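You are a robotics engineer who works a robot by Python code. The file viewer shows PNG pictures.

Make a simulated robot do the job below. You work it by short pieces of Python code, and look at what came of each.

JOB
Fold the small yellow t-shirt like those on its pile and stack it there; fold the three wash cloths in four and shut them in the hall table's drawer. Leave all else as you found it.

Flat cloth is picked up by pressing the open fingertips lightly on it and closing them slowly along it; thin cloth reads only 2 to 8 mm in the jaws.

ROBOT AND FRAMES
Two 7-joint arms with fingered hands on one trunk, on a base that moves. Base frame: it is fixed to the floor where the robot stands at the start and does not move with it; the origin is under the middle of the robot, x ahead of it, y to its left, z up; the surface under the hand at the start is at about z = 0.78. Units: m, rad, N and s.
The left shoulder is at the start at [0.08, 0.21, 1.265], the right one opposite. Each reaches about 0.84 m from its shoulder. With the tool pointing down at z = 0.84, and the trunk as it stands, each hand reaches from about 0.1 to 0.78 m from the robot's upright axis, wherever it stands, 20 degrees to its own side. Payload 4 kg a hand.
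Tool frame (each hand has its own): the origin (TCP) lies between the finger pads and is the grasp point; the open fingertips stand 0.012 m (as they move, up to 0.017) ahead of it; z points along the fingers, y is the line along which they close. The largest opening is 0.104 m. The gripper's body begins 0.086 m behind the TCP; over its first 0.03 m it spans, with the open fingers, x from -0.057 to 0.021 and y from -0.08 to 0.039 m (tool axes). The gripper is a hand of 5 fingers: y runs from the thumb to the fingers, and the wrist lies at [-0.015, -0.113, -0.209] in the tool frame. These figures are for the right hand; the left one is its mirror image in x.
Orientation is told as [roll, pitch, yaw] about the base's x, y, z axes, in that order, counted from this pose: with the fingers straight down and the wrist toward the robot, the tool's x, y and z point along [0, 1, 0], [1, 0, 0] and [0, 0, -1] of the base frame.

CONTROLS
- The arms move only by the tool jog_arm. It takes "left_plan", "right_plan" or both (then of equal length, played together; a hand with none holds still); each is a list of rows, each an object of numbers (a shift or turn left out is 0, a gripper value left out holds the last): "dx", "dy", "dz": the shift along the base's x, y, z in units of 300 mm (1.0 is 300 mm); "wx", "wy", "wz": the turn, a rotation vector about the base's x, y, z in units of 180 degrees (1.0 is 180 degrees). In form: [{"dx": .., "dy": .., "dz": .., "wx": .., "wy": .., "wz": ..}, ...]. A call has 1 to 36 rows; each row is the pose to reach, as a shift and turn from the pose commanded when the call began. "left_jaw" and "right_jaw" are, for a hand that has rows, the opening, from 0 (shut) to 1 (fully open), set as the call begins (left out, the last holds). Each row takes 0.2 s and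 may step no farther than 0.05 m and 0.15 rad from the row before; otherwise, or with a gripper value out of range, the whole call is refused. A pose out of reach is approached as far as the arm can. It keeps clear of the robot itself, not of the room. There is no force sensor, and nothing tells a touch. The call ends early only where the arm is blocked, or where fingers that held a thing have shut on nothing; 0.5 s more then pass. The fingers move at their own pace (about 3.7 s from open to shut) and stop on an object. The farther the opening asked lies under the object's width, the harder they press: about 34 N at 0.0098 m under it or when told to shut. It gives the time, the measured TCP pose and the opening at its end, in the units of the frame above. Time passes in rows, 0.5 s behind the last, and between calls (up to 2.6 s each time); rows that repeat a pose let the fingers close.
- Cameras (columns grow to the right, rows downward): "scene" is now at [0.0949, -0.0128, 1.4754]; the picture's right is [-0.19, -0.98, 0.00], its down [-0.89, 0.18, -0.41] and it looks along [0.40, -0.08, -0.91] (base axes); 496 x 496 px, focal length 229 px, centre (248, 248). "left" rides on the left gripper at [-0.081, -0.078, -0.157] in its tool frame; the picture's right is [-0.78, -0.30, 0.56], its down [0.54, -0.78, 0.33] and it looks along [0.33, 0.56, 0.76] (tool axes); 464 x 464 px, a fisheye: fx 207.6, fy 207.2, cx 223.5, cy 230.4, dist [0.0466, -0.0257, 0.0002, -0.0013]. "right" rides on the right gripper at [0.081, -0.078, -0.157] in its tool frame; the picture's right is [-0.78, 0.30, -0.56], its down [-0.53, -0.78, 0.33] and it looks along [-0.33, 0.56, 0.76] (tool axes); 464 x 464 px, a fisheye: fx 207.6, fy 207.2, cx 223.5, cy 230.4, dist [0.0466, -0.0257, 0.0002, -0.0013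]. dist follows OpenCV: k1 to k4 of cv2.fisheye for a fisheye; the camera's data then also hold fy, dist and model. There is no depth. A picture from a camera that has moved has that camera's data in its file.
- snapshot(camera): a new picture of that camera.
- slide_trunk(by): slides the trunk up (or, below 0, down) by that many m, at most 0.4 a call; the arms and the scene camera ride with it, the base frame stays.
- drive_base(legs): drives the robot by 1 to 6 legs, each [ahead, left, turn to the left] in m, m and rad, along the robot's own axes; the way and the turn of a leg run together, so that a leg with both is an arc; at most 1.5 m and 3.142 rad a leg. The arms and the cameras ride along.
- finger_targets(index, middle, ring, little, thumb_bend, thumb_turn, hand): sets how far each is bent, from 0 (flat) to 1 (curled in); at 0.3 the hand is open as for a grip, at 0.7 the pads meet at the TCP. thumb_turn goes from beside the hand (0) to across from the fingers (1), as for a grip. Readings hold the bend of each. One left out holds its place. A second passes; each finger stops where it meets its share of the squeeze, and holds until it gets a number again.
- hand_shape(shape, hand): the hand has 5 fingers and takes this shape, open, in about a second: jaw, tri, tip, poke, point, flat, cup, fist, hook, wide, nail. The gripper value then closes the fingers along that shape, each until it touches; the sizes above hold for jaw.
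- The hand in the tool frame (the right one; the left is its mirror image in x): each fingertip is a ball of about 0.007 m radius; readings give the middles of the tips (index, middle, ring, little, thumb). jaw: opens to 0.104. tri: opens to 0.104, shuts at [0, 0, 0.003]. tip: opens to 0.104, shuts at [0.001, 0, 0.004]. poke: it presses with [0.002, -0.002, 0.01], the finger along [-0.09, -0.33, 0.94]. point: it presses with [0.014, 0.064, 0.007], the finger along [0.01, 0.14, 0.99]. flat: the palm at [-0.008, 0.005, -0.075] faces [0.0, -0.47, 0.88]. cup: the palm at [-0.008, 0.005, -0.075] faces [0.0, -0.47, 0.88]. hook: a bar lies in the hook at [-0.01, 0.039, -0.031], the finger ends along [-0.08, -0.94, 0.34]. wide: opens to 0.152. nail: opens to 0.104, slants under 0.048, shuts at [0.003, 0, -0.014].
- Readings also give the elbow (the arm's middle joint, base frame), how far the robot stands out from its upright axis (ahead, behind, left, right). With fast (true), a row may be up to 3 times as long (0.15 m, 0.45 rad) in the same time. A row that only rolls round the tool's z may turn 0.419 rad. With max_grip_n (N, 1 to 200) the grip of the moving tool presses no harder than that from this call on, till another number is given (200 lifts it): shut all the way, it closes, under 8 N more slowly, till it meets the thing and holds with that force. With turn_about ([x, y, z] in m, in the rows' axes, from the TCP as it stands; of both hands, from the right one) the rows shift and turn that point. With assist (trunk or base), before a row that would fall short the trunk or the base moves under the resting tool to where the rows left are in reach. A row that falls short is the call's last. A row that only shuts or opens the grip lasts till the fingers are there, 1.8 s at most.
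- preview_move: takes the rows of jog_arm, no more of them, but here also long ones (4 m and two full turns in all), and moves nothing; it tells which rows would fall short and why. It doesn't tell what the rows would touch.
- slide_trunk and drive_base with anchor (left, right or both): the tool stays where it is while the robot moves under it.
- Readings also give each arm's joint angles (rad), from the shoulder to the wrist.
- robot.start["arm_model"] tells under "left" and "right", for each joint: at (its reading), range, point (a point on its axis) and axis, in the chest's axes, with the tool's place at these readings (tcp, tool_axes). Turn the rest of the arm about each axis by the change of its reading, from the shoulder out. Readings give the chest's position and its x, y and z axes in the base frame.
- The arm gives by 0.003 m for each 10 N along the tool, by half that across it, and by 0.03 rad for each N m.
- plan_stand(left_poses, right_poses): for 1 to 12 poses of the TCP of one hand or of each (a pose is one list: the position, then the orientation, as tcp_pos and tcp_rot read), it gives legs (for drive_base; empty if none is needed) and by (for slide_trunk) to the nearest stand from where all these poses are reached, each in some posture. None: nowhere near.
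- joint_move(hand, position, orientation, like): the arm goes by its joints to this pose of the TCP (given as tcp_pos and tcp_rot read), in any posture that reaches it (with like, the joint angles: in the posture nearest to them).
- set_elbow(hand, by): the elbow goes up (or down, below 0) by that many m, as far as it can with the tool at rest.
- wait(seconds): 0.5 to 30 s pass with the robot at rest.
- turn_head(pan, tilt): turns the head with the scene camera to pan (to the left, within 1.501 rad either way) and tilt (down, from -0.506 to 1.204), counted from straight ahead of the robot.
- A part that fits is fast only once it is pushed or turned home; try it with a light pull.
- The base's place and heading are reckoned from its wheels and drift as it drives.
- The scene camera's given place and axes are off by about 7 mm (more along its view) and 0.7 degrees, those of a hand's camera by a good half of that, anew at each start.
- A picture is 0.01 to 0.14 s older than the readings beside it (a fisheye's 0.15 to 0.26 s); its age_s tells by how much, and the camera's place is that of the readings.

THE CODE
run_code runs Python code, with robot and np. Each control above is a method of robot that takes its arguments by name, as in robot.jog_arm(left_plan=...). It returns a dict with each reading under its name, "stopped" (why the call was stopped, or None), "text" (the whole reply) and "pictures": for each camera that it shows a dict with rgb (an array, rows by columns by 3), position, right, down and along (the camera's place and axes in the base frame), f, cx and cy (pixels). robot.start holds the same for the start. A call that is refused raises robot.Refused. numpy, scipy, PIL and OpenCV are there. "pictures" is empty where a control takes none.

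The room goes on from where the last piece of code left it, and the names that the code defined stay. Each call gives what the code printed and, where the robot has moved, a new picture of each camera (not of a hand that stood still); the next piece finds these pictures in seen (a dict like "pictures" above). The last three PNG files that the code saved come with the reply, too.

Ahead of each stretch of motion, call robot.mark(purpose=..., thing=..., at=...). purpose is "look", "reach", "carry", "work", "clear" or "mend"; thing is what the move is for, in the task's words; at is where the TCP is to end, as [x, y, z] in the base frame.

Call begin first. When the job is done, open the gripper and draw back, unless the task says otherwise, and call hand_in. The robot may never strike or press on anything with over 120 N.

Request:
begin()

```text
The code runs in /workdir/runs/start0.
clock: 0.0
left_tcp_pos: [0.4206, 0.0795, 0.9801]
left_tcp_rot: [0.0, 0.002, 0.002]
left_opening: 0.1037
left_shape: jaw
left_bend: [0.3, 0.3, 0.3, 0.3, 0.3, 0.97]
left_fingertips: [[-0.0064, 0.0582, 0.0029], [0.0111, 0.0586, 0.004], [0.0282, 0.0599, -0.0001], [0.0433, 0.0564, -0.0193], [0.0, -0.0592, 0.0015]]
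left_joint angles: [-0.312, 0.237, -0.176, 2.101, -0.255, -1.747, 0.379]
left_elbow: [0.13, 0.198, 0.968]
right_tcp_pos: [0.4478, -0.271, 0.9749]
right_tcp_rot: [0.0, 0.0, 0.0]
right_opening: 0.1037
right_shape: jaw
right_bend: [0.3, 0.3, 0.3, 0.3, 0.3, 0.97]
right_fingertips: [[0.006, 0.0581, 0.0037], [-0.0105, 0.0595, 0.0042], [-0.0286, 0.0591, 0.0006], [-0.0431, 0.0573, -0.0191], [0.0003, -0.0593, 0.0014]]
right_joint angles: [0.073, 0.255, 0.243, 2.058, 0.136, -1.686, -0.271]
right_elbow: [0.137, -0.209, 0.969]
trunk travel left (down, up): [-0.64, 0.2]
robot x, y, heading: [0.0023, -0.0032, -0.001]
stands out: [0.52, 0.27, 0.29, 0.33]
chest position: [0.0024, -0.0005, 1.2646]
chest axes: [[1.0, 0.0, -0.0019], [0.0, 1.0, 0.0004], [0.0019, -0.0004, 1.0]]
head pan, tilt: [-0.194, 1.145]
at 0 s; pictures: scene, right, left
```

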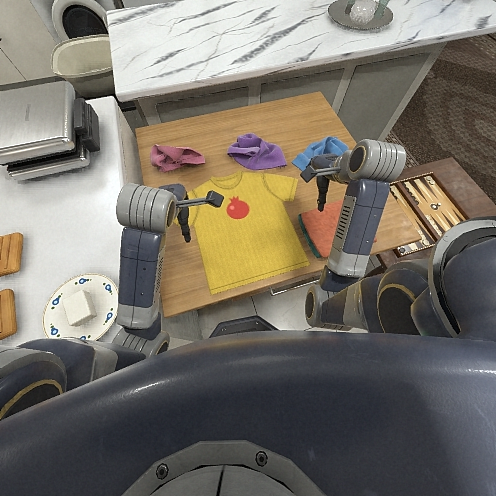

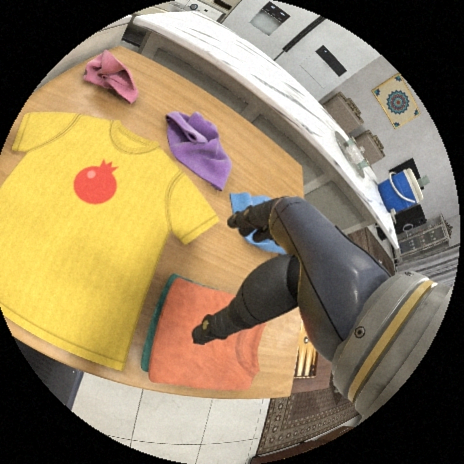

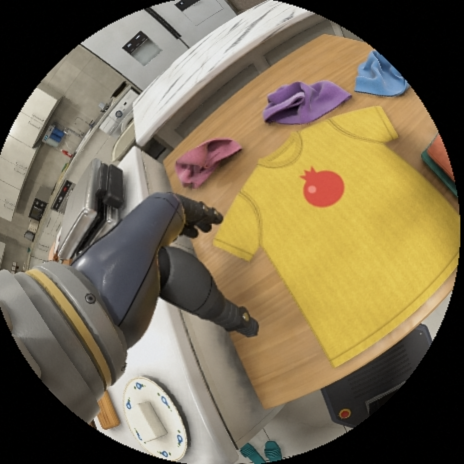

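```python
import numpy as np, cv2, json
from PIL import Image
S=robot.start
print([k for k in S.keys()])
for k,p in S['pictures'].items():
    print(k,{a:(b if a!='rgb' else b.shape) for a,b in p.items()})
print(S['arm_model'])
def up(p,name,box=None,s=2):
    im=p['rgb'] if isinstance(p,dict) else p
    if box: im=im[box[1]:box[3],box[0]:box[2]]
    Image.fromarray(cv2.resize(np.ascontiguousarray(im),None,fx=s,fy=s,interpolation=cv2.INTER_CUBIC)).save(name)
up(S['pictures']['scene'],'a.png',(110,60,496,340),3)
up(S['pictures']['right'],'b.png',None,2.2)
up(S['pictures']['left'],'c.png',None,2.2)
```

```text
['stopped', 'text', 'clock', 'left_tcp_pos', 'left_tcp_rot', 'left_opening', 'left_shape', 'left_bend', 'left_fingertips', 'left_joint angles', 'left_elbow', 'right_tcp_pos', 'right_tcp_rot', 'right_opening', 'right_shape', 'right_bend', 'right_fingertips', 'right_joint angles', 'right_elbow', 'trunk travel left (down, up)', 'robot x, y, heading', 'stands out', 'chest position', 'chest axes', 'head pan, tilt', 'pictures', 'arm_model']
scene {'position': array([ 0.0949, -0.0128,  1.4754]), 'right': array([-0.1922, -0.9814,  0.    ]), 'down': array([-0.8943,  0.1752, -0.4117]), 'along': array([ 0.4041, -0.0791, -0.9113]), 'f': 229.2, 'cx': 248.0, 'cy': 248.0, 'age_s': 0.027, 'rgb': (496, 496, 3)}
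right {'position': array([ 0.3698, -0.1904,  1.1313]), 'right': array([ 0.2966, -0.7756,  0.5572]), 'down': array([-0.7764, -0.5356, -0.3323]), 'along': array([ 0.5561, -0.3341, -0.761 ]), 'f': 207.6, 'cx': 223.5, 'cy': 230.4, 'fy': 207.2, 'dist': array([ 0.0466, -0.0257,  0.0002, -0.0013]), 'model': 'fisheye', 'age_s': 0.17, 'rgb': (464, 464, 3)}
left {'position': array([ 0.3438, -0.0015,  1.1386]), 'right': array([-0.2948, -0.7771, -0.556 ]), 'down': array([-0.7779,  0.5331, -0.3326]), 'along': array([ 0.5548,  0.3345, -0.7617]), 'f': 207.6, 'cx': 223.5, 'cy': 230.4, 'fy': 207.2, 'dist': array([ 0.0466, -0.0257,  0.0002, -0.0013]), 'model': 'fisheye', 'age_s': 0.176, 'rgb': (464, 464, 3)}
{'left': {'at': [-0.31294, 0.23702, -0.17715, 2.10068, -0.25464, -1.74638, 0.37786], 'range': [[-1.8675, 1.8675], [-1.15192, 2.16421], [-2.56563, 2.56563], [0.03491, 2.56563], [-2.86234, 2.86234], [-2.00713, 2.00713], [-3.00197, 3.00197]], 'point': [[0.0775, 0.2105, 0.0702], [0.0776, 0.2105, 0.0002], [0.0979, 0.2039, -0.0873], [0.1281, 0.1979, -0.296], [0.1755, 0.1691, -0.2151], [0.3029, 0.0953, -0.0739], [0.3452, 0.0953, -0.1297]], 'axis': [[-0.0019, 0.0004, 1.0], [-0.3078, -0.9514, -0.0002], [-0.2253, 0.0727, 0.9716], [-0.4658, -0.8839, -0.0419], [-0.6245, 0.362, -0.6921], [-0.293, -0.93, -0.222], [-0.6038, -0.0001, 0.7971]], 'slides': [False, False, False, False, False, False, False], 'tcp': [0.4169, 0.0802, -0.2829], 'tool_axes': [[-0.0012, 1.0, -0.0008], [1.0, 0.0012, 0.0025], [0.0025, -0.0008, -1.0]]}, 'right': {'at': [0.074, 0.25464, 0.2433, 2.05809, 0.13648, -1.68669, -0.27018], 'range': [[-1.8675, 1.8675], [-1.15192, 2.16421], [-2.56563, 2.56563], [0.03491, 2.56563], [-2.86234, 2.86234], [-2.00713, 2.00713], [-3.00197, 3.00197]], 'point': [[0.0775, -0.2095, 0.0703], [0.0776,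 -0.2095, 0.0003], [0.1004, -0.2112, -0.0867], [0.1352, -0.209, -0.2948], [0.1886, -0.2312, -0.2156], [0.33, -0.2852, -0.0788], [0.3723, -0.2852, -0.1346]], 'axis': [[0.0019, -0.0004, -1.0], [-0.0739, -0.9973, 0.0002], [0.2531, -0.019, -0.9673], [-0.3042, -0.9507, -0.0609], [0.693, -0.2647, 0.6706], [-0.2125, -0.9638, -0.1609], [0.6042, -0.0002, -0.7968]], 'slides': [False, False, False, False, False, False, False], 'tcp': [0.4441, -0.2703, -0.2877], 'tool_axes': [[-0.0003, 1.0, -0.0004], [1.0, 0.0003, 0.003], [0.003, -0.0004, -1.0]]}}
at 0 s; pictures: a.png, b.png, c.png
```

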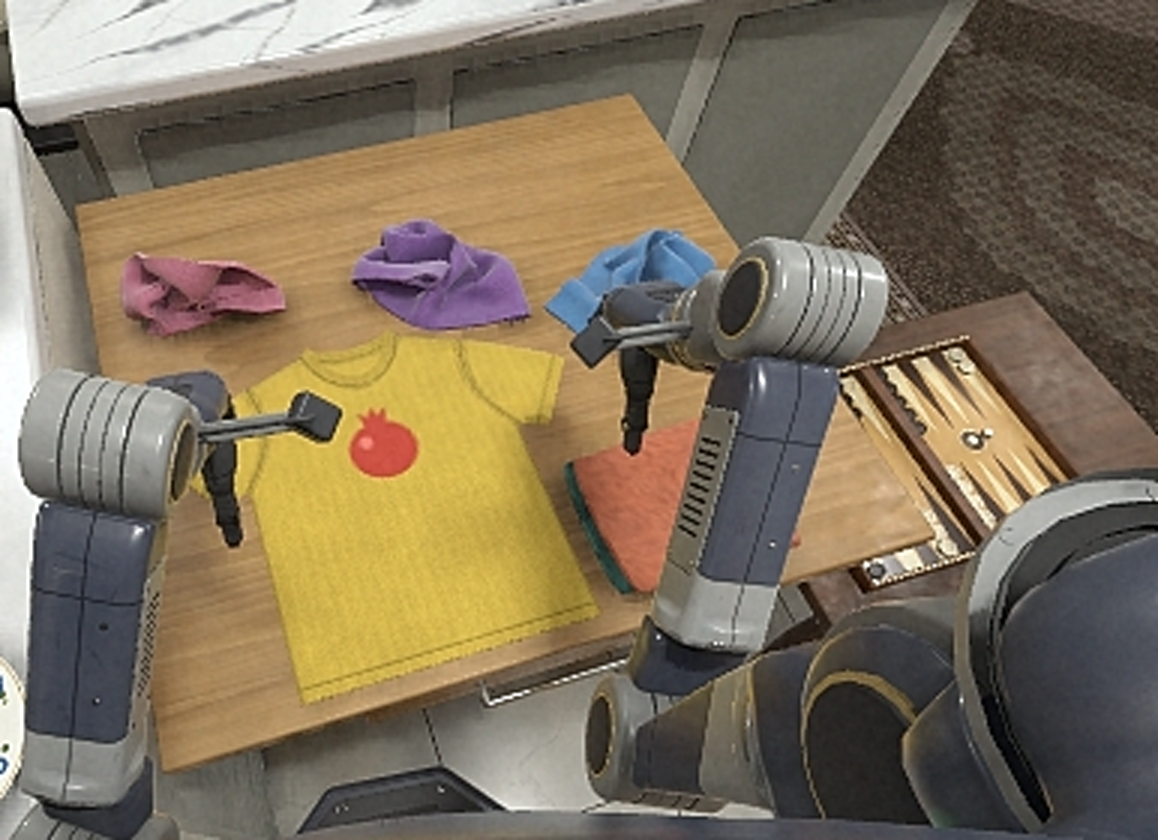

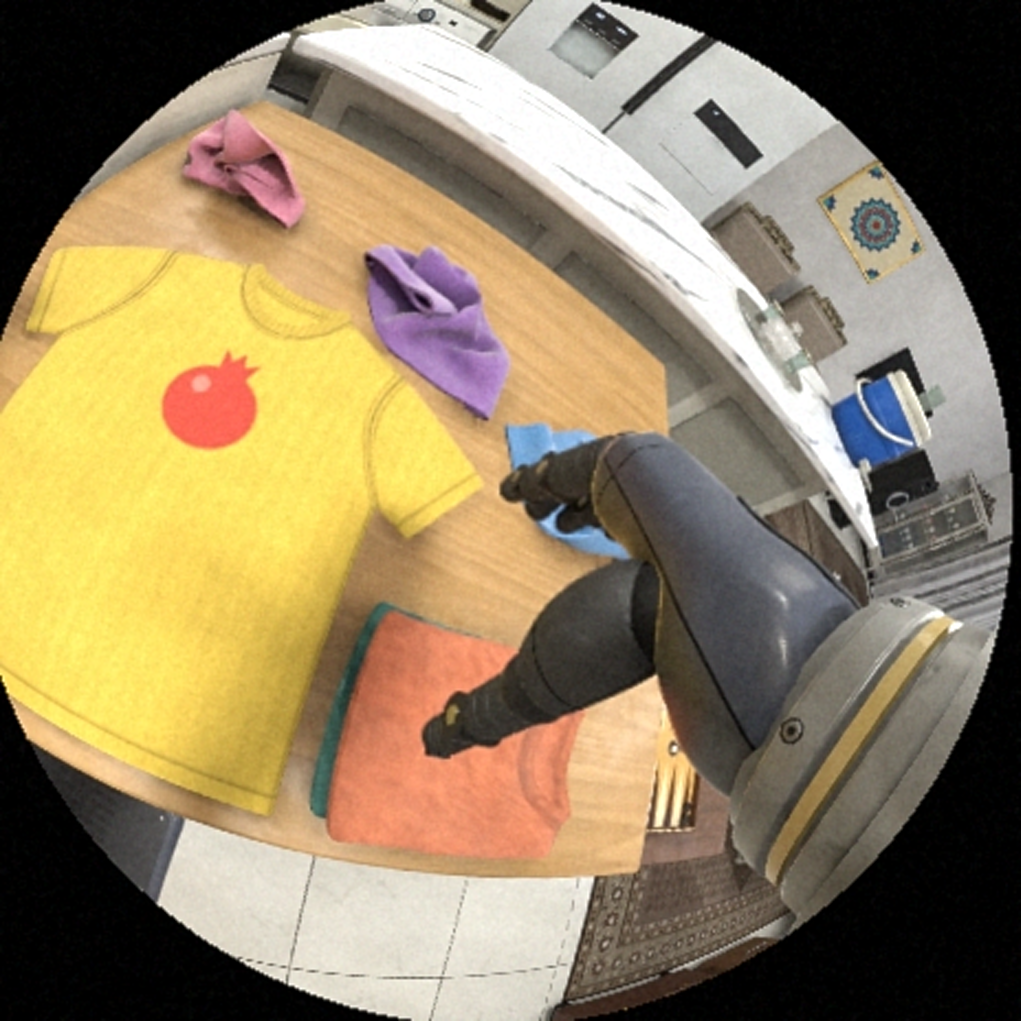

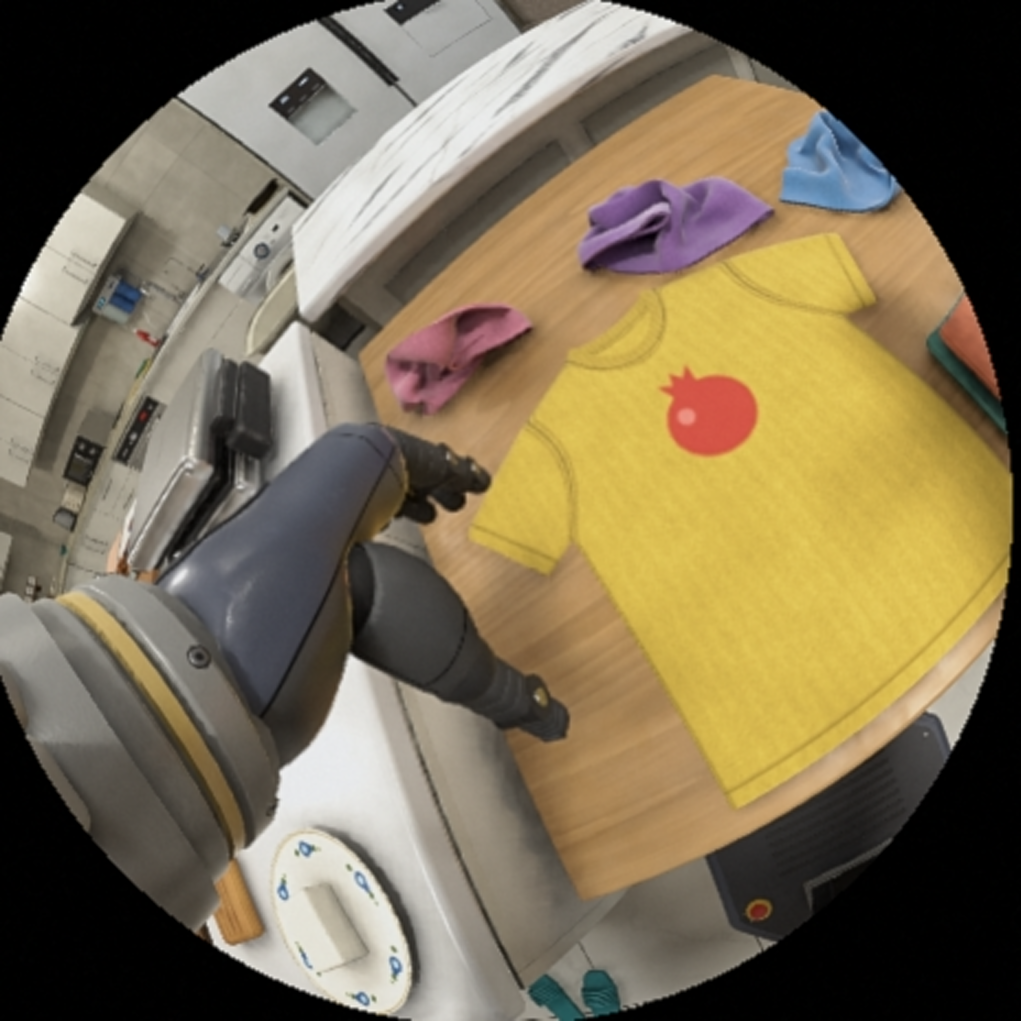

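```python
def proj(p,P):
    P=np.asarray(P,float); d=P-np.array(p['position'])
    x=d@np.array(p['right']); y=d@np.array(p['down']); z=d@np.array(p['along'])
    if p.get('model')=='fisheye':
        r=np.hypot(x,y); th=np.arctan2(r,z); k=p['dist']
        td=th*(1+k[0]*th**2+k[1]*th**4+k[2]*th**6+k[3]*th**8)
        s=td/np.maximum(r,1e-9)
        u=p['cx']+p['f']*x*s; v=p['cy']+p['fy']*y*s
        bad=th>1.2
    else:
        u=p['cx']+p['f']*x/z; v=p['cy']+p['f']*y/z; bad=z<=0
    u=np.where(bad,-1e3,u); v=np.where(bad,-1e3,v)
    return np.stack([u,v],-1)
def ray(p,u,v):
    if p.get('model')=='fisheye':
        a=(u-p['cx'])/p['f']; b=(v-p['cy'])/p['fy']; td=np.hypot(a,b); k=p['dist']; th=td
        for _ in range(20):
            th=td/(1+k[0]*th**2+k[1]*th**4+k[2]*th**6+k[3]*th**8)
        s=np.sin(th)/max(td,1e-9); c=np.array([a*s,b*s,np.cos(th)])
    else:
        c=np.array([(u-p['cx'])/p['f'],(v-p['cy'])/p['f'],1.]); c/=np.linalg.norm(c)
    return c[0]*np.array(p['right'])+c[1]*np.array(p['down'])+c[2]*np.array(p['along'])
def hit(p,u,v,z):
    d=ray(p,u,v); o=np.array(p['position']); return o+d*(z-o[2])/d[2]
def tri(obs):
    A=np.zeros((3,3)); b=np.zeros(3); L=[]
    for p,u,v in obs:
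        d=ray(p,u,v); o=np.array(p['position']); M=np.eye(3)-np.outer(d,d); A+=M; b+=M@o; L.append((M,o))
    X=np.linalg.solve(A,b); return X,[round(float(np.linalg.norm(M@(X-o))),4) for M,o in L]
def ortho(p,z=0.78,xr=(0.2,0.9),yr=(-0.65,0.35),res=0.001,grid=0.05,name=None,pts=None):
    xs=np.arange(xr[1],xr[0],-res); ys=np.arange(yr[1],yr[0],-res)
    X,Y=np.meshgrid(xs,ys,indexing='ij')
    uv=proj(p,np.stack([X,Y,np.full_like(X,z)],-1)).astype(np.float32)
    im=cv2.remap(np.ascontiguousarray(p['rgb']),uv[...,0],uv[...,1],cv2.INTER_CUBIC)
    raw=im.copy()
    if grid:
        ov=im.copy()
        for x in np.arange(np.ceil(xr[0]/grid)*grid,xr[1],grid):
            r=int(round((xr[1]-x)/res)); cv2.line(ov,(0,r),(im.shape[1],r),(0,0,0),1)
        for y in np.arange(np.ceil(yr[0]/grid)*grid,yr[1],grid):
            c=int(round((yr[1]-y)/res)); cv2.line(ov,(c,0),(c,im.shape[0]),(0,0,0),1)
        im=cv2.addWeighted(ov,0.25,im,0.75,0)
        for x in np.arange(np.ceil(xr[0]/grid)*grid,xr[1],grid):
            r=int(round((xr[1]-x)/res)); cv2.putText(im,'%.2f'%x,(2,r-2),0,0.4,(0,0,255),1)
        for y in np.arange(np.ceil(yr[0]/grid)*grid,yr[1],grid):
            c=int(round((yr[1]-y)/res)); cv2.putText(im,'%.2f'%y,(c-16,12),0,0.38,(0,0,255),1)
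    if pts is not None:
        for q in pts:
            cv2.circle(im,(int(round((yr[1]-q[1])/res)),int(round((xr[1]-q[0])/res))),4,(255,0,0),1)
    if name: Image.fromarray(im).save(name)
    return raw
P0=S['pictures']
ortho(P0['scene'],name='a.png'); ortho(P0['right'],name='b.png'); ortho(P0['left'],name='c.png')
```

```text
at 0 s; pictures: a.png, b.png, c.png
```

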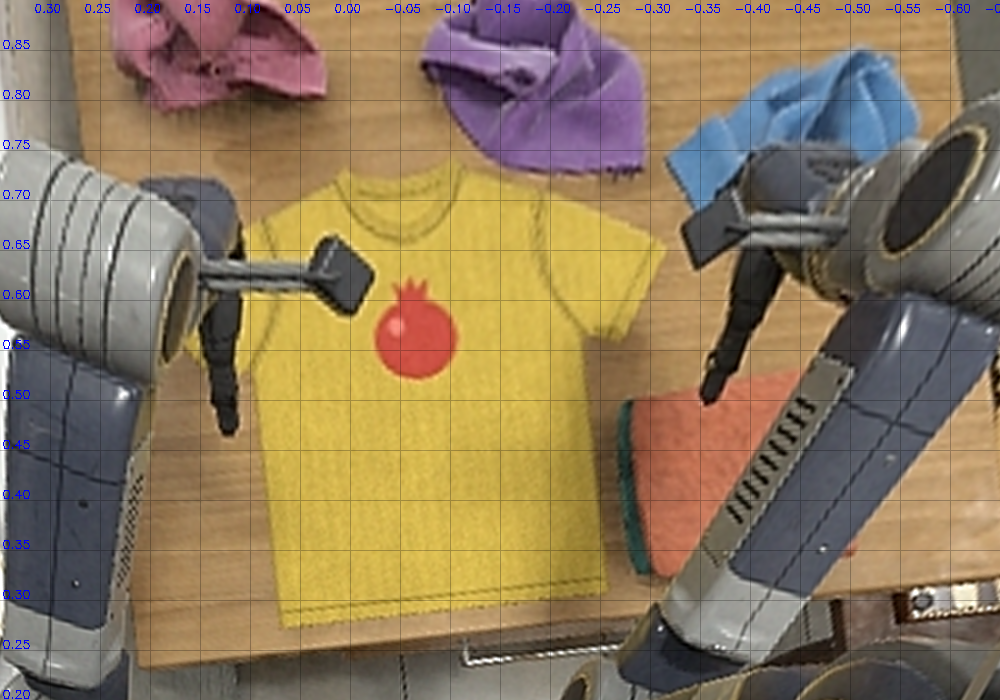

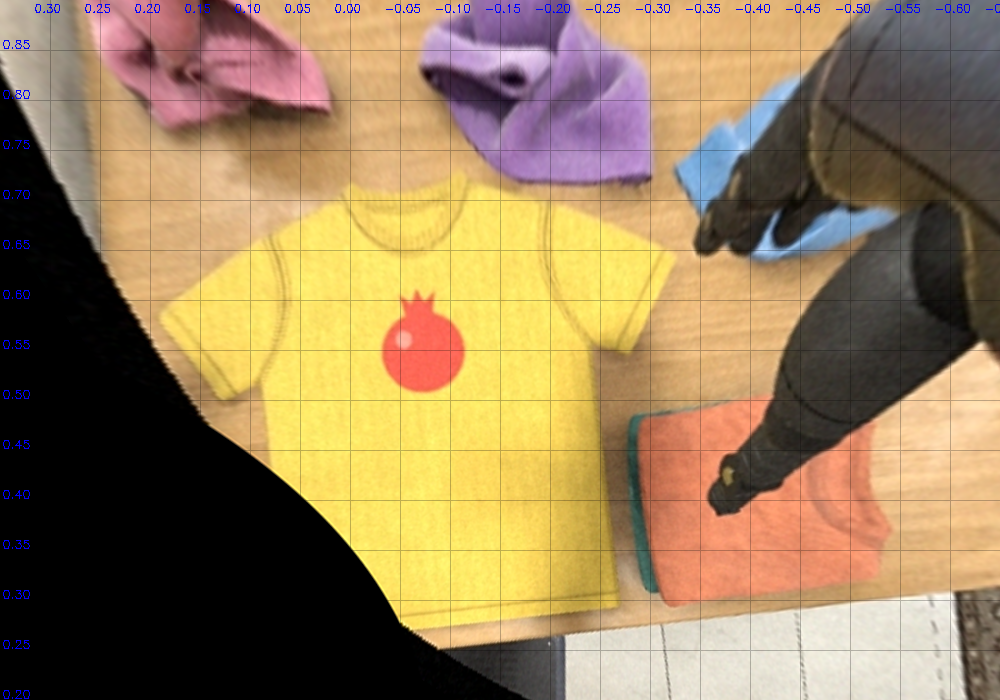

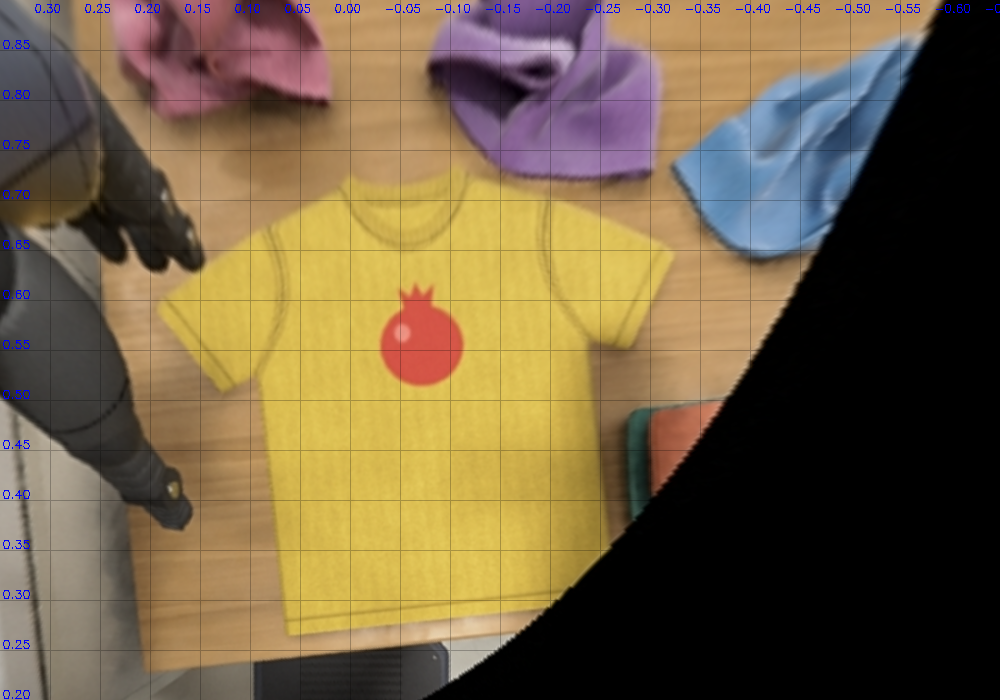

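```python
up(P0['right'],'a.png',(125,255,305,410),6)
ortho(P0['scene'],xr=(0.1,1.3),yr=(-0.9,0.5),res=0.00125,name='b.png',grid=0.1)
ortho(P0['right'],z=0.80,xr=(0.25,0.55),yr=(-0.6,-0.22),res=0.0004,name='c.png')
```

```text
at 0 s; pictures: a.png, b.png, c.png
```

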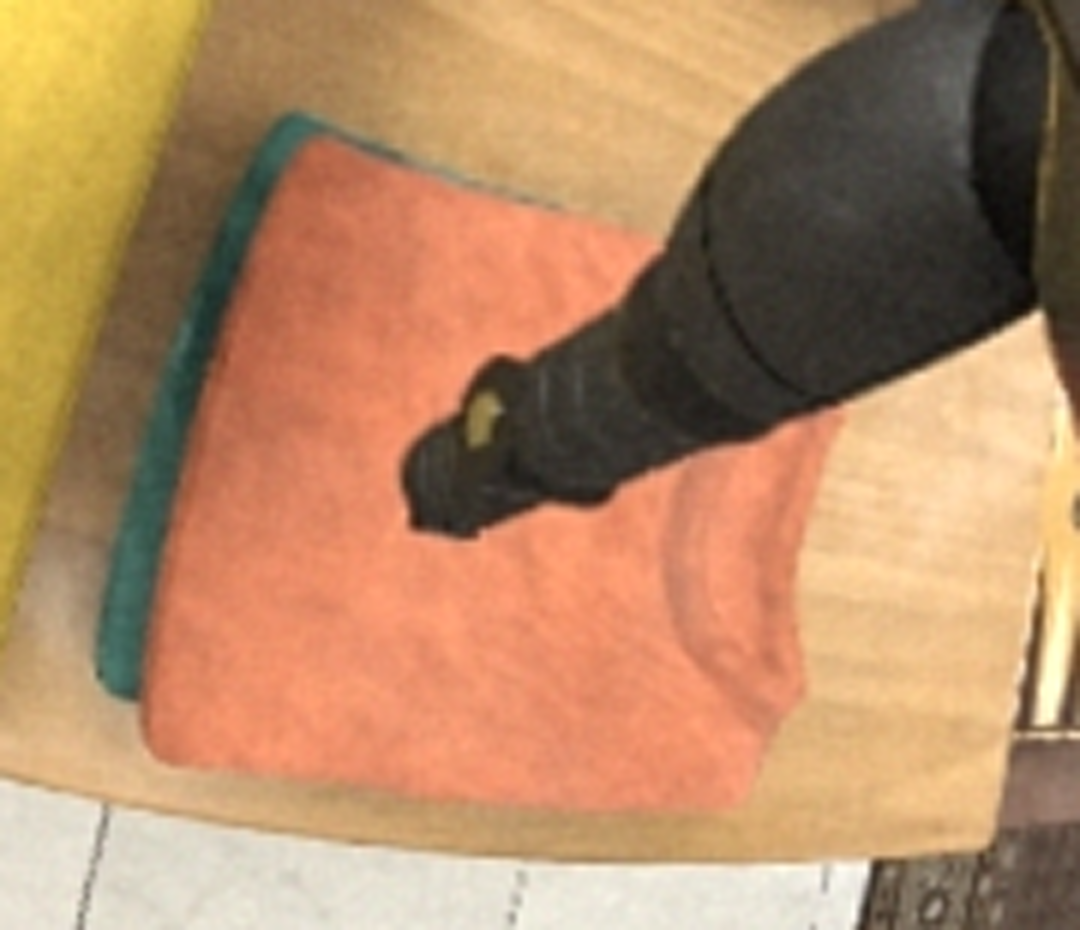

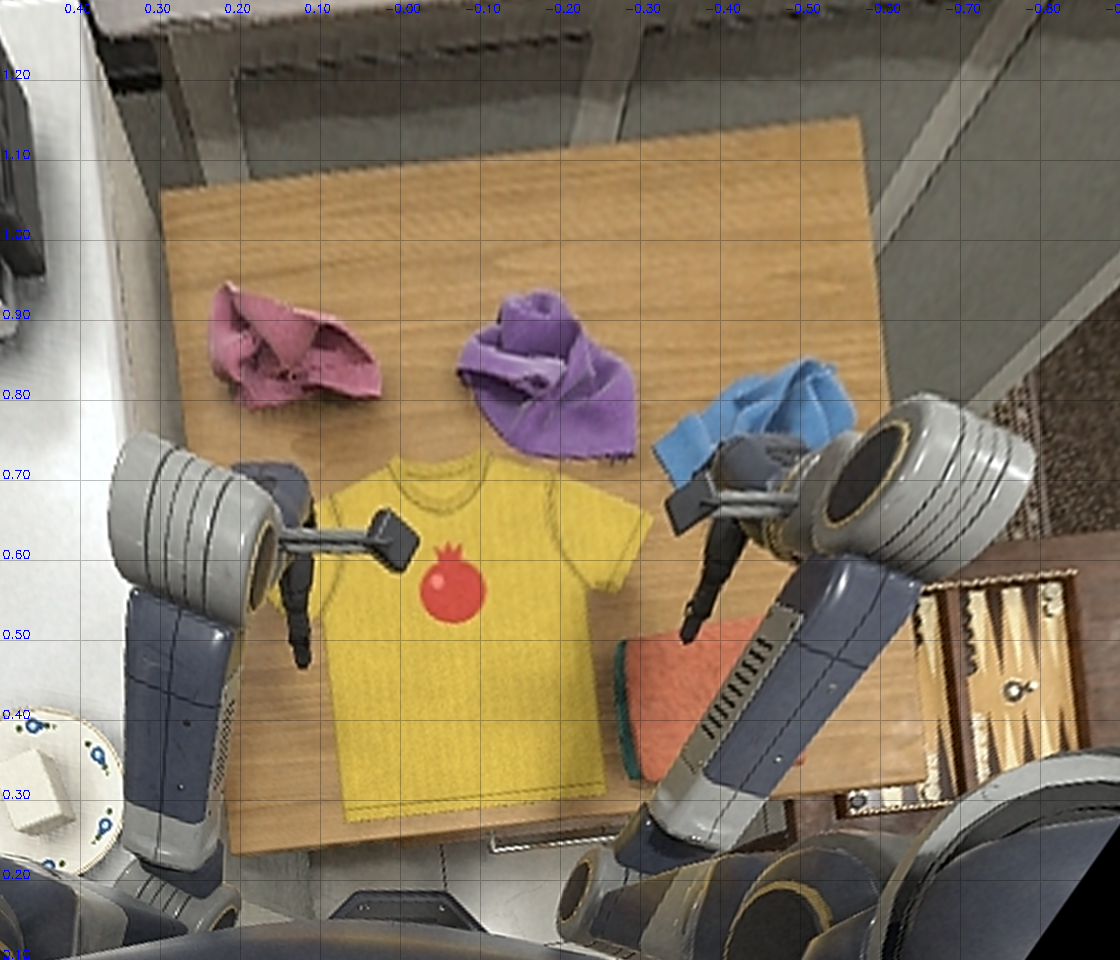

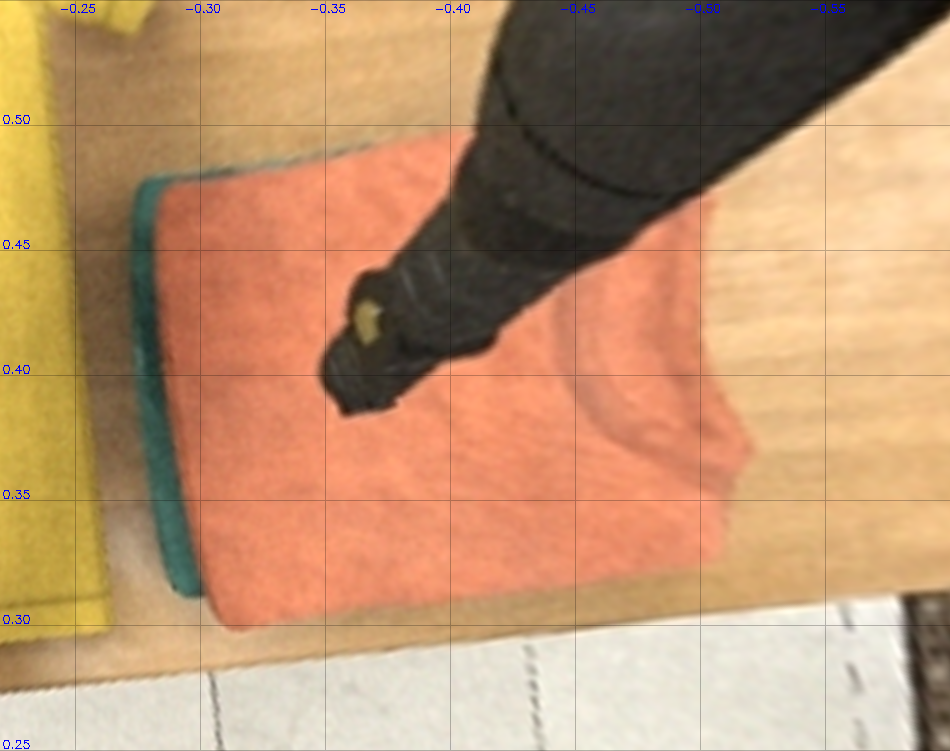

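```python
robot.mark(purpose="look",thing="hall table",at=[0.4478,-0.271,0.9749])
r1=robot.turn_head(pan=-1.35,tilt=0.5)
r2=robot.turn_head(pan=1.35,tilt=0.5)
r3=robot.turn_head(pan=-0.1,tilt=1.0)
print(r3['text'])
up(r1['pictures']['scene'],'a.png',None,2); up(r2['pictures']['scene'],'b.png',None,2)
```

```text
clock: 6.5
left_tcp_pos: [0.4207, 0.0792, 0.9801]
left_tcp_rot: [0.0, 0.002, 0.002]
left_opening: 0.1037
left_shape: jaw
left_bend: [0.3, 0.3, 0.3, 0.3, 0.3, 0.97]
left_fingertips: [[-0.0064, 0.0582, 0.0029], [0.0111, 0.0586, 0.004], [0.0282, 0.0599, -0.0001], [0.0433, 0.0564, -0.0193], [0.0, -0.0592, 0.0015]]
left_joint angles: [-0.314, 0.239, -0.178, 2.1, -0.255, -1.747, 0.379]
left_elbow: [0.13, 0.197, 0.969]
right_tcp_pos: [0.4478, -0.2712, 0.9753]
right_tcp_rot: [0.0, 0.002, 0.0]
right_opening: 0.1037
right_shape: jaw
right_bend: [0.3, 0.3, 0.3, 0.3, 0.3, 0.97]
right_fingertips: [[0.006, 0.0581, 0.0037], [-0.0105, 0.0595, 0.0042], [-0.0286, 0.0591, 0.0006], [-0.0431, 0.0573, -0.0191], [0.0003, -0.0593, 0.0014]]
right_joint angles: [0.075, 0.257, 0.244, 2.058, 0.136, -1.689, -0.271]
right_elbow: [0.138, -0.2091, 0.97]
trunk travel left (down, up): [-0.64, 0.2]
robot x, y, heading: [0.0023, -0.0032, -0.001]
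stands out: [0.52, 0.27, 0.29, 0.33]
chest position: [0.0024, -0.0005, 1.2646]
chest axes: [[1.0, 0.0, -0.0019], [0.0, 1.0, 0.0004], [0.0019, -0.0004, 1.0]]
head pan, tilt: [-0.098, 1.0]
Traceback (most recent call last):
  File "code4", line 7, in <module>
    up(r1['pictures']['scene'],'a.png',None,2); up(r2['pictures']['scene'],'b.png',None,2)
       ~~~~~~~~~~~~~~^^^^^^^^^
KeyError: 'scene'
at 7 s; pictures: scene
```

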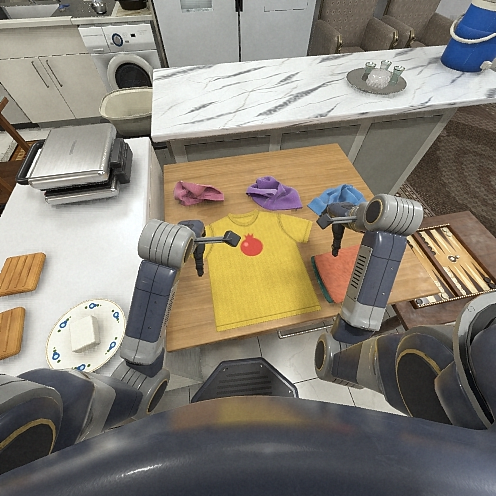

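```python
def persp(p,az,el,fov=70,n=700,name=None):
    a=np.array([np.cos(el)*np.cos(az),np.cos(el)*np.sin(az),np.sin(el)])
    r=np.array([np.sin(az),-np.cos(az),0]); d=np.cross(a,r); f=n/2/np.tan(np.radians(fov)/2)
    U,V=np.meshgrid(np.arange(n)-n/2,np.arange(n)-n/2)
    D=a+U[...,None]/f*r+V[...,None]/f*d
    uv=proj(p,np.array(p['position'])+D).astype(np.float32)
    im=cv2.remap(np.ascontiguousarray(p['rgb']),uv[...,0],uv[...,1],cv2.INTER_CUBIC)
    if name: Image.fromarray(im).save(name)
    return im
a=persp(P0['right'],-1.1,-0.4,90); b=persp(P0['left'],1.1,-0.4,90)
Image.fromarray(np.hstack([b,a])).save('a.png')
sc=seen['scene']; print({k:v for k,v in sc.items() if k!='rgb'})
up(sc,'b.png',(130,260,430,420),4)
s=robot.snapshot(camera='scene'); print(s.keys())
```

```text
{'position': array([ 0.1065, -0.0078,  1.4853]), 'right': array([-9.770e-02, -9.952e-01, -2.000e-04]), 'down': array([-0.8383,  0.0824, -0.5389]), 'along': array([ 0.5363, -0.0525, -0.8424]), 'f': 229.2, 'cx': 248.0, 'cy': 248.0, 'age_s': 0.049}
dict_keys(['stopped', 'text', 'taken', 'pictures'])
at 7 s; pictures: a.png, b.png
```

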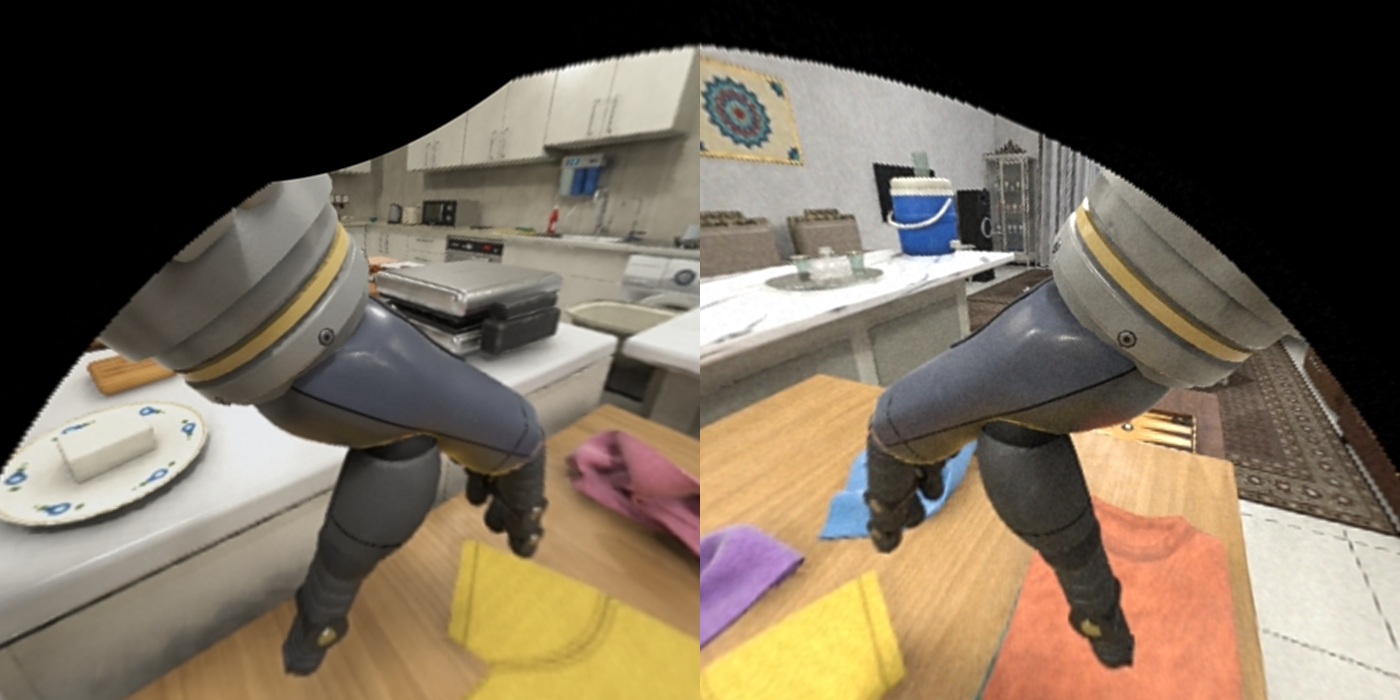

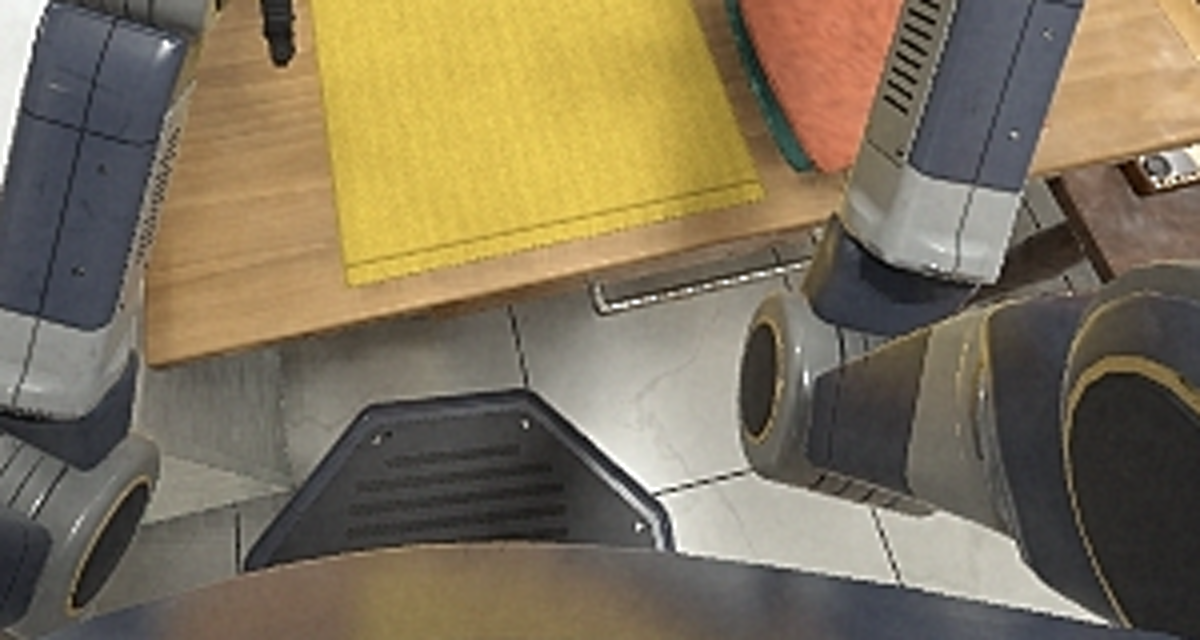

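```python
sc1=seen['scene']
print('counter corner',tri([(P0['scene'],114,96),(P0['left'],135.5,146.4)]))
print('butter',tri([(P0['scene'],81,289),(P0['left'],328/2.2,882/2.2)]))
X,e=tri([(P0['scene'],114,96),(P0['left'],135.5,146.4)])
for uv in [(114,96),(119,150),(121,190)]: print(hit(P0['scene'],*uv,X[2]))
for uv in [(148,137),(148,200),(140,250)]: print(hit(sc1,*uv,X[2]))
for uv in [(400/2.2,760/2.2),(470/2.2,900/2.2),(522/2.2,990/2.2),(385/2.2,680/2.2)]: print('L',hit(P0['left'],*uv,X[2]))
ortho(P0['left'],z=X[2],xr=(0.1,1.0),yr=(0.0,0.8),name='a.png')
ortho(sc1,z=X[2],xr=(0.1,1.0),yr=(0.0,0.8),name='b.png')
from scipy.spatial.transform import Rotation as Rot
R0=np.array([[0,1,0],[1,0,0],[0,0,-1.]]).T
def Rtool(rpy): return Rot.from_euler('xyz',rpy).as_matrix()@R0
def rpy_of(R): return Rot.from_matrix(R@R0.T).as_euler('xyz')
AM=S['arm_model']
def fk(side,q,chest=np.array([0.0024,-0.0005,1.2646]),CA=np.eye(3),full=False):
    m=AM[side]; R=np.eye(3); t=np.zeros(3); pts=[]
    for i in range(7):
        p=np.array(m['point'][i]); a=np.array(m['axis'][i]); a=a/np.linalg.norm(a)
        pts.append(R@p+t)
        Ri=Rot.from_rotvec(a*(q[i]-m['at'][i])).as_matrix()
        t=R@(p-Ri@p)+t; R=R@Ri
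    tcp=R@np.array(m['tcp'])+t; T=R@np.array(m['tool_axes']).T
    if full: return chest+CA@tcp,CA@T,[chest+CA@p for p in pts]
    return chest+CA@tcp,CA@T
for s in('left','right'):
    print(np.round(fk(s,S[s+'_joint angles'],full=True)[2],3))
```

```text
counter corner (array([1.13042857, 0.3427123 , 0.87789264]), [0.0025, 0.0025])
butter (array([0.30603704, 0.36203896, 0.90774113]), [0.0114, 0.0114])
[1.13358585 0.34150791 0.87789264]
[0.82193169 0.31091291 0.87789264]
[0.64042877 0.29839146 0.87789264]
[1.13559574 0.34933444 0.87789264]
[0.73475172 0.29567247 0.87789264]
[0.51886009 0.29135522 0.87789264]
L [0.38661942 0.25798691 0.87789264]
L [0.2715966  0.23135465 0.87789264]
L [0.1924824  0.21661042 0.87789264]
L [0.45186942 0.25386236 0.87789264]
[[0.08  0.21  1.335]
 [0.08  0.21  1.265]
 [0.1   0.203 1.177]
 [0.13  0.197 0.969]
 [0.178 0.169 1.05 ]
 [0.305 0.095 1.191]
 [0.348 0.095 1.135]]
[[ 0.08  -0.21   1.335]
 [ 0.08  -0.21   1.265]
 [ 0.103 -0.212  1.178]
 [ 0.138 -0.209  0.97 ]
 [ 0.191 -0.232  1.049]
 [ 0.333 -0.285  1.186]
 [ 0.375 -0.285  1.13 ]]
at 7 s; pictures: a.png, b.png
```

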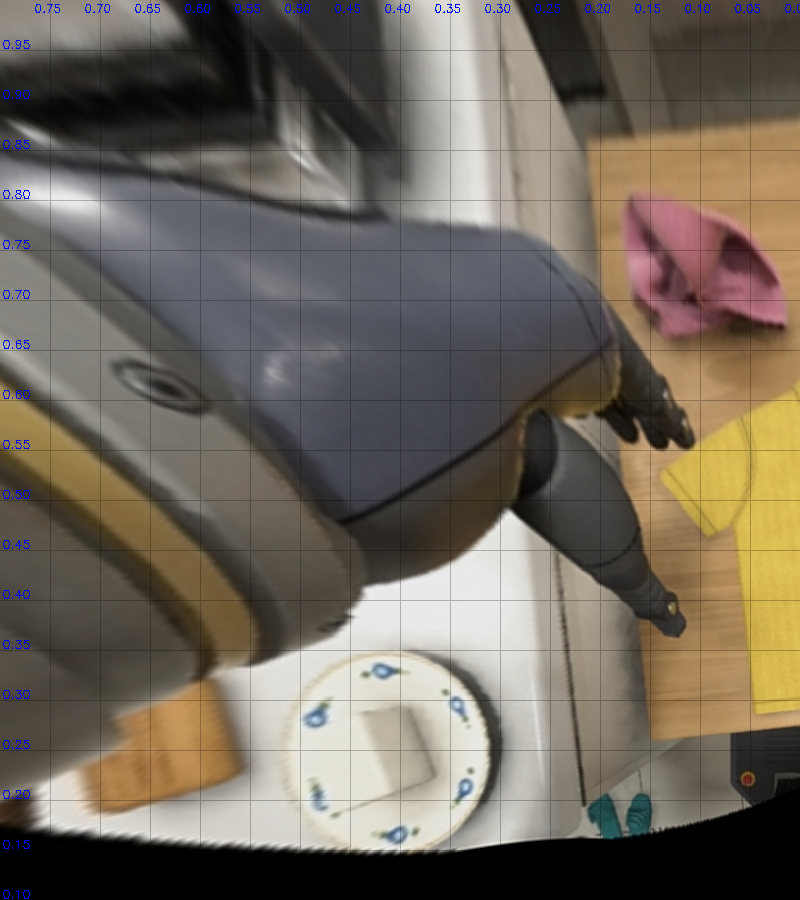

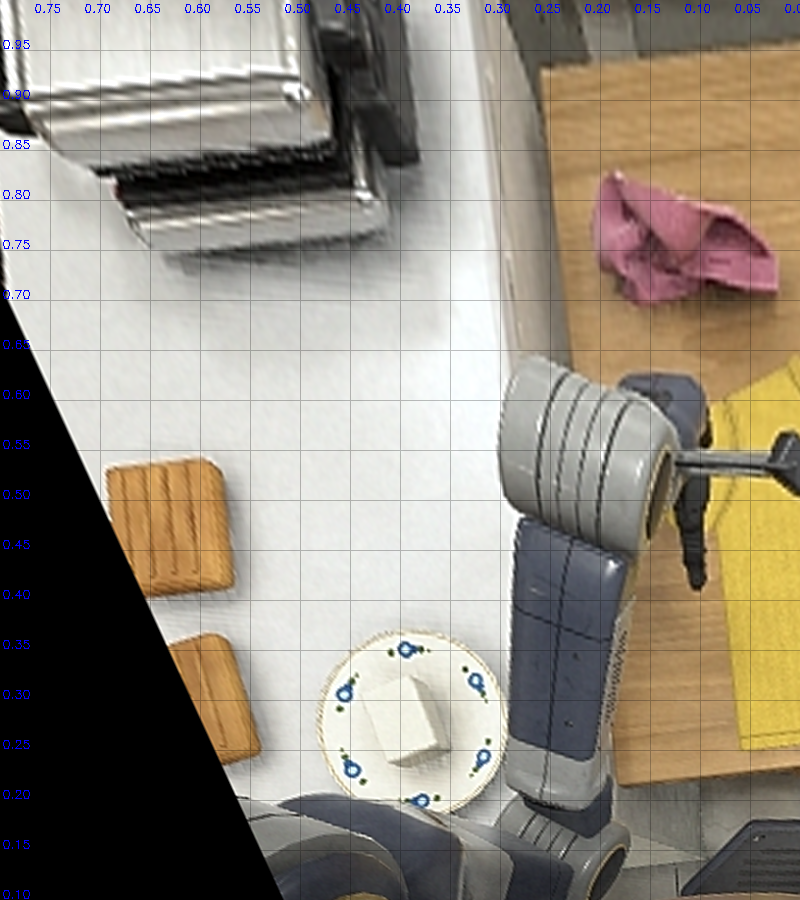

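```python
from scipy.optimize import least_squares
from scipy.spatial.transform import Slerp
ST=dict(r3)   # latest readings
CMD={s:(np.array(ST[s+'_tcp_pos']),Rtool(ST[s+'_tcp_rot'])) for s in('left','right')}
def Rz(a): return Rot.from_rotvec([0,0,np.radians(a)]).as_matrix()
def ori(side,yaw,tilt=0,pitch=0):
    # yaw about base z; tilt about the closing axis (+: index/thumb lowest); pitch about tool x (+: fingers point toward finger side)
    sg=1 if side=='right' else -1
    return Rz(yaw)@Rot.from_rotvec([np.radians(-sg*tilt),0,0]).as_matrix()@Rot.from_rotvec([0,np.radians(-pitch),0]).as_matrix()@R0
def ik(side,p,R,q0,base=(0,0,0),dz=0,w=0.01):
    CA=Rz(base[2]); ch=np.array([base[0],base[1],1.2646+dz]); rg=np.array(AM[side]['range']); q0=np.clip(q0,rg[:,0]+.051,rg[:,1]-.051)
    def f(q):
        t,T=fk(side,q,ch,CA); return np.r_[(t-p)*5,Rot.from_matrix(T@R.T).as_rotvec(),w*(q-q0)]
    r=least_squares(f,q0,bounds=(rg[:,0]+.05,rg[:,1]-.05),max_nfev=60)
    t,T,pts=fk(side,r.x,ch,CA,True)
    return r.x,np.linalg.norm(t-p),np.linalg.norm(Rot.from_matrix(T@R.T).as_rotvec()),pts
print(ori('right',90,30).round(2)); print(ori('left',-90,30).round(2))
def test(side,path,base=(0,0,0),dz=0):
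    q=np.array(ST[side+'_joint angles']); 
    for p,R in path:
        q,e,a,pts=ik(side,np.array(p),R,q,base,dz)
        print('  ',side,np.round(p,2),'err %.3f %.2f'%(e,a),'q',q.round(2),'elb',pts[3].round(2),'wr',pts[5].round(2),'ext %.2f'%np.linalg.norm(pts[5]-pts[1]))
for base in [(0,0,0),(0.04,-0.15,20)]:
    print(base)
    test('right',[((0.675,0.03,0.795),ori('right',70,25)),((0.66,0.2,1.15),ori('right',70,25)),((0.68,-0.18,0.795),ori('right',70,25))],base)
    test('left',[((0.29,-0.01,0.795),ori('left',-80,0)),((0.28,0.16,1.15),ori('left',-80,0)),((0.30,-0.22,0.795),ori('left',-80,0))],base)
    test('left',[((0.675,0.03,0.795),ori('left',-65,25)),((0.66,0.2,1.15),ori('left',-65,25)),((0.68,-0.18,0.795),ori('left',-65,25))],base)
    test('right',[((0.29,-0.01,0.795),ori('right',90,0)),((0.28,0.16,1.15),ori('right',90,0)),((0.30,-0.22,0.795),ori('right',90,0))],base)
```

```text
[[-0.87  0.    0.5 ]
 [ 0.    1.   -0.  ]
 [-0.5   0.   -0.87]]
[[ 0.87  0.    0.5 ]
 [ 0.   -1.    0.  ]
 [ 0.5   0.   -0.87]]
(0, 0, 0)
   right [0.68 0.03 0.8 ] err 0.000 0.00 q [-0.34  0.89  0.11  0.38  0.42 -0.61 -1.39] elb [ 0.29 -0.13  1.06] wr [ 0.57 -0.05  0.99] ext 0.58
   right [0.66 0.2  1.15] err 0.000 0.00 q [-0.59  1.52 -0.07  0.38  0.14 -1.14 -0.75] elb [ 0.33 -0.04  1.23] wr [0.55 0.12 1.35] ext 0.58
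   right [ 0.68 -0.18  0.8 ] err 0.000 0.00 q [ 0.04  0.79  0.2   0.55  0.57 -0.92 -1.84] elb [ 0.28 -0.21  1.04] wr [ 0.57 -0.26  0.99] ext 0.57
   left [ 0.29 -0.01  0.8 ] err 0.000 0.00 q [-0.35 -0.16 -0.1   1.77  0.52 -1.25 -1.02] elb [0.02 0.24 0.97] wr [0.29 0.1  1.  ] ext 0.35
   left [0.28 0.16 1.15] err 0.000 0.00 q [ 0.95  1.06 -0.65  2.23  1.86 -1.96 -0.18] elb [0.22 0.42 1.11] wr [0.28 0.27 1.36] ext 0.23
   left [ 0.3  -0.22  0.8 ] err 0.000 0.00 q [-0.23  0.61 -1.25  1.25  0.6  -0.83 -0.05] elb [0.24 0.19 1.01] wr [ 0.3  -0.11  1.  ] ext 0.46
   left [0.68 0.03 0.8 ] err 0.000 0.00 q [-0.18  0.78 -0.13  0.57  0.51 -0.66 -1.27] elb [0.27 0.18 1.04] wr [0.56 0.1  0.99] ext 0.56
   left [0.66 0.2  1.15] err 0.000 0.00 q [ 0.18  1.16 -0.09  1.17  0.57 -1.68 -1.14] elb [0.34 0.26 1.13] wr [0.54 0.27 1.35] ext 0.48
   left [ 0.68 -0.18  0.8 ] err 0.036 0.09 q [-0.57  1.06 -0.27  0.08  0.34 -0.3  -0.76] elb [0.29 0.08 1.1 ] wr [ 0.52 -0.08  0.99] ext 0.60
   right [ 0.29 -0.01  0.8 ] err 0.000 0.00 q [-0.26 -0.12 -0.09  1.74  0.6  -1.4  -1.26] elb [ 0.02 -0.23  0.97] wr [ 0.3  -0.12  1.  ] ext 0.36
   right [0.28 0.16 1.15] err 0.000 0.00 q [-0.51  1.03 -0.45  1.77  0.87 -1.96 -0.04] elb [ 0.3  -0.1   1.09] wr [0.29 0.05 1.36] ext 0.35
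   right [ 0.3  -0.22  0.8 ] err 0.000 0.00 q [ 0.16 -0.04  0.31  1.67  0.61 -1.9  -1.92] elb [ 0.05 -0.2   0.97] wr [ 0.31 -0.33  1.  ] ext 0.37
(0.04, -0.15, 20)
   right [0.68 0.03 0.8 ] err 0.000 0.00 q [-0.24  0.65 -0.07  0.77  0.13 -0.67 -0.78] elb [ 0.32 -0.23  1.02] wr [ 0.57 -0.05  0.99] ext 0.54
   right [0.66 0.2  1.15] err 0.000 0.00 q [-0.5   1.5  -0.14  0.43  0.   -1.18 -0.46] elb [ 0.38 -0.1   1.22] wr [0.55 0.12 1.35] ext 0.58
   right [ 0.68 -0.18  0.8 ] err 0.000 0.00 q [ 0.09  0.37  0.15  1.17  0.44 -0.94 -1.43] elb [ 0.27 -0.29  0.98] wr [ 0.57 -0.26  0.99] ext 0.48
   left [ 0.29 -0.01  0.8 ] err 0.000 0.00 q [-0.23 -0.11 -0.    1.73  0.64 -1.58 -1.5 ] elb [-0.01  0.07  0.97] wr [0.29 0.1  1.  ] ext 0.36
   left [0.28 0.16 1.15] err 0.000 0.00 q [ 1.04  1.21 -0.84  1.88  1.99 -1.96 -0.77] elb [0.08 0.35 1.15] wr [0.28 0.27 1.36] ext 0.32
   left [ 0.3  -0.22  0.8 ] err 0.000 0.00 q [ 0.15  0.4  -1.49  1.53  0.7  -0.98 -0.51] elb [0.13 0.15 0.99] wr [ 0.3  -0.11  1.  ] ext 0.41
   left [0.68 0.03 0.8 ] err 0.000 0.00 q [-0.32  0.93  0.15  0.31  0.58 -0.74 -1.77] elb [0.27 0.08 1.07] wr [0.56 0.1  0.99] ext 0.59
   left [0.66 0.2  1.15] err 0.000 0.00 q [-0.02  1.36  0.11  0.73  0.52 -1.62 -1.51] elb [0.31 0.17 1.18] wr [0.54 0.27 1.35] ext 0.55
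   left [ 0.68 -0.18  0.8 ] err 0.016 0.04 q [-0.69  1.05  0.05  0.08  0.45 -0.4  -1.32] elb [ 0.28 -0.01  1.1 ] wr [ 0.54 -0.1   0.99] ext 0.60
   right [ 0.29 -0.01  0.8 ] err 0.000 0.00 q [-0.39 -0.17 -0.25  1.77  0.35 -1.09 -0.69] elb [ 0.14 -0.37  0.97] wr [ 0.3  -0.12  1.  ] ext 0.35
   right [0.28 0.16 1.15] err 0.000 0.00 q [-0.8   1.03 -0.18  1.58  0.35 -1.94 -0.04] elb [ 0.29 -0.1   1.09] wr [0.29 0.05 1.36] ext 0.39
   right [ 0.3  -0.22  0.8 ] err 0.000 0.00 q [-0.31 -0.62  0.38  2.    0.86 -1.26 -1.41] elb [ 0.03 -0.43  1.03] wr [ 0.32 -0.33  1.  ] ext 0.29
at 7 s; pictures: none, as the robot has not moved
```

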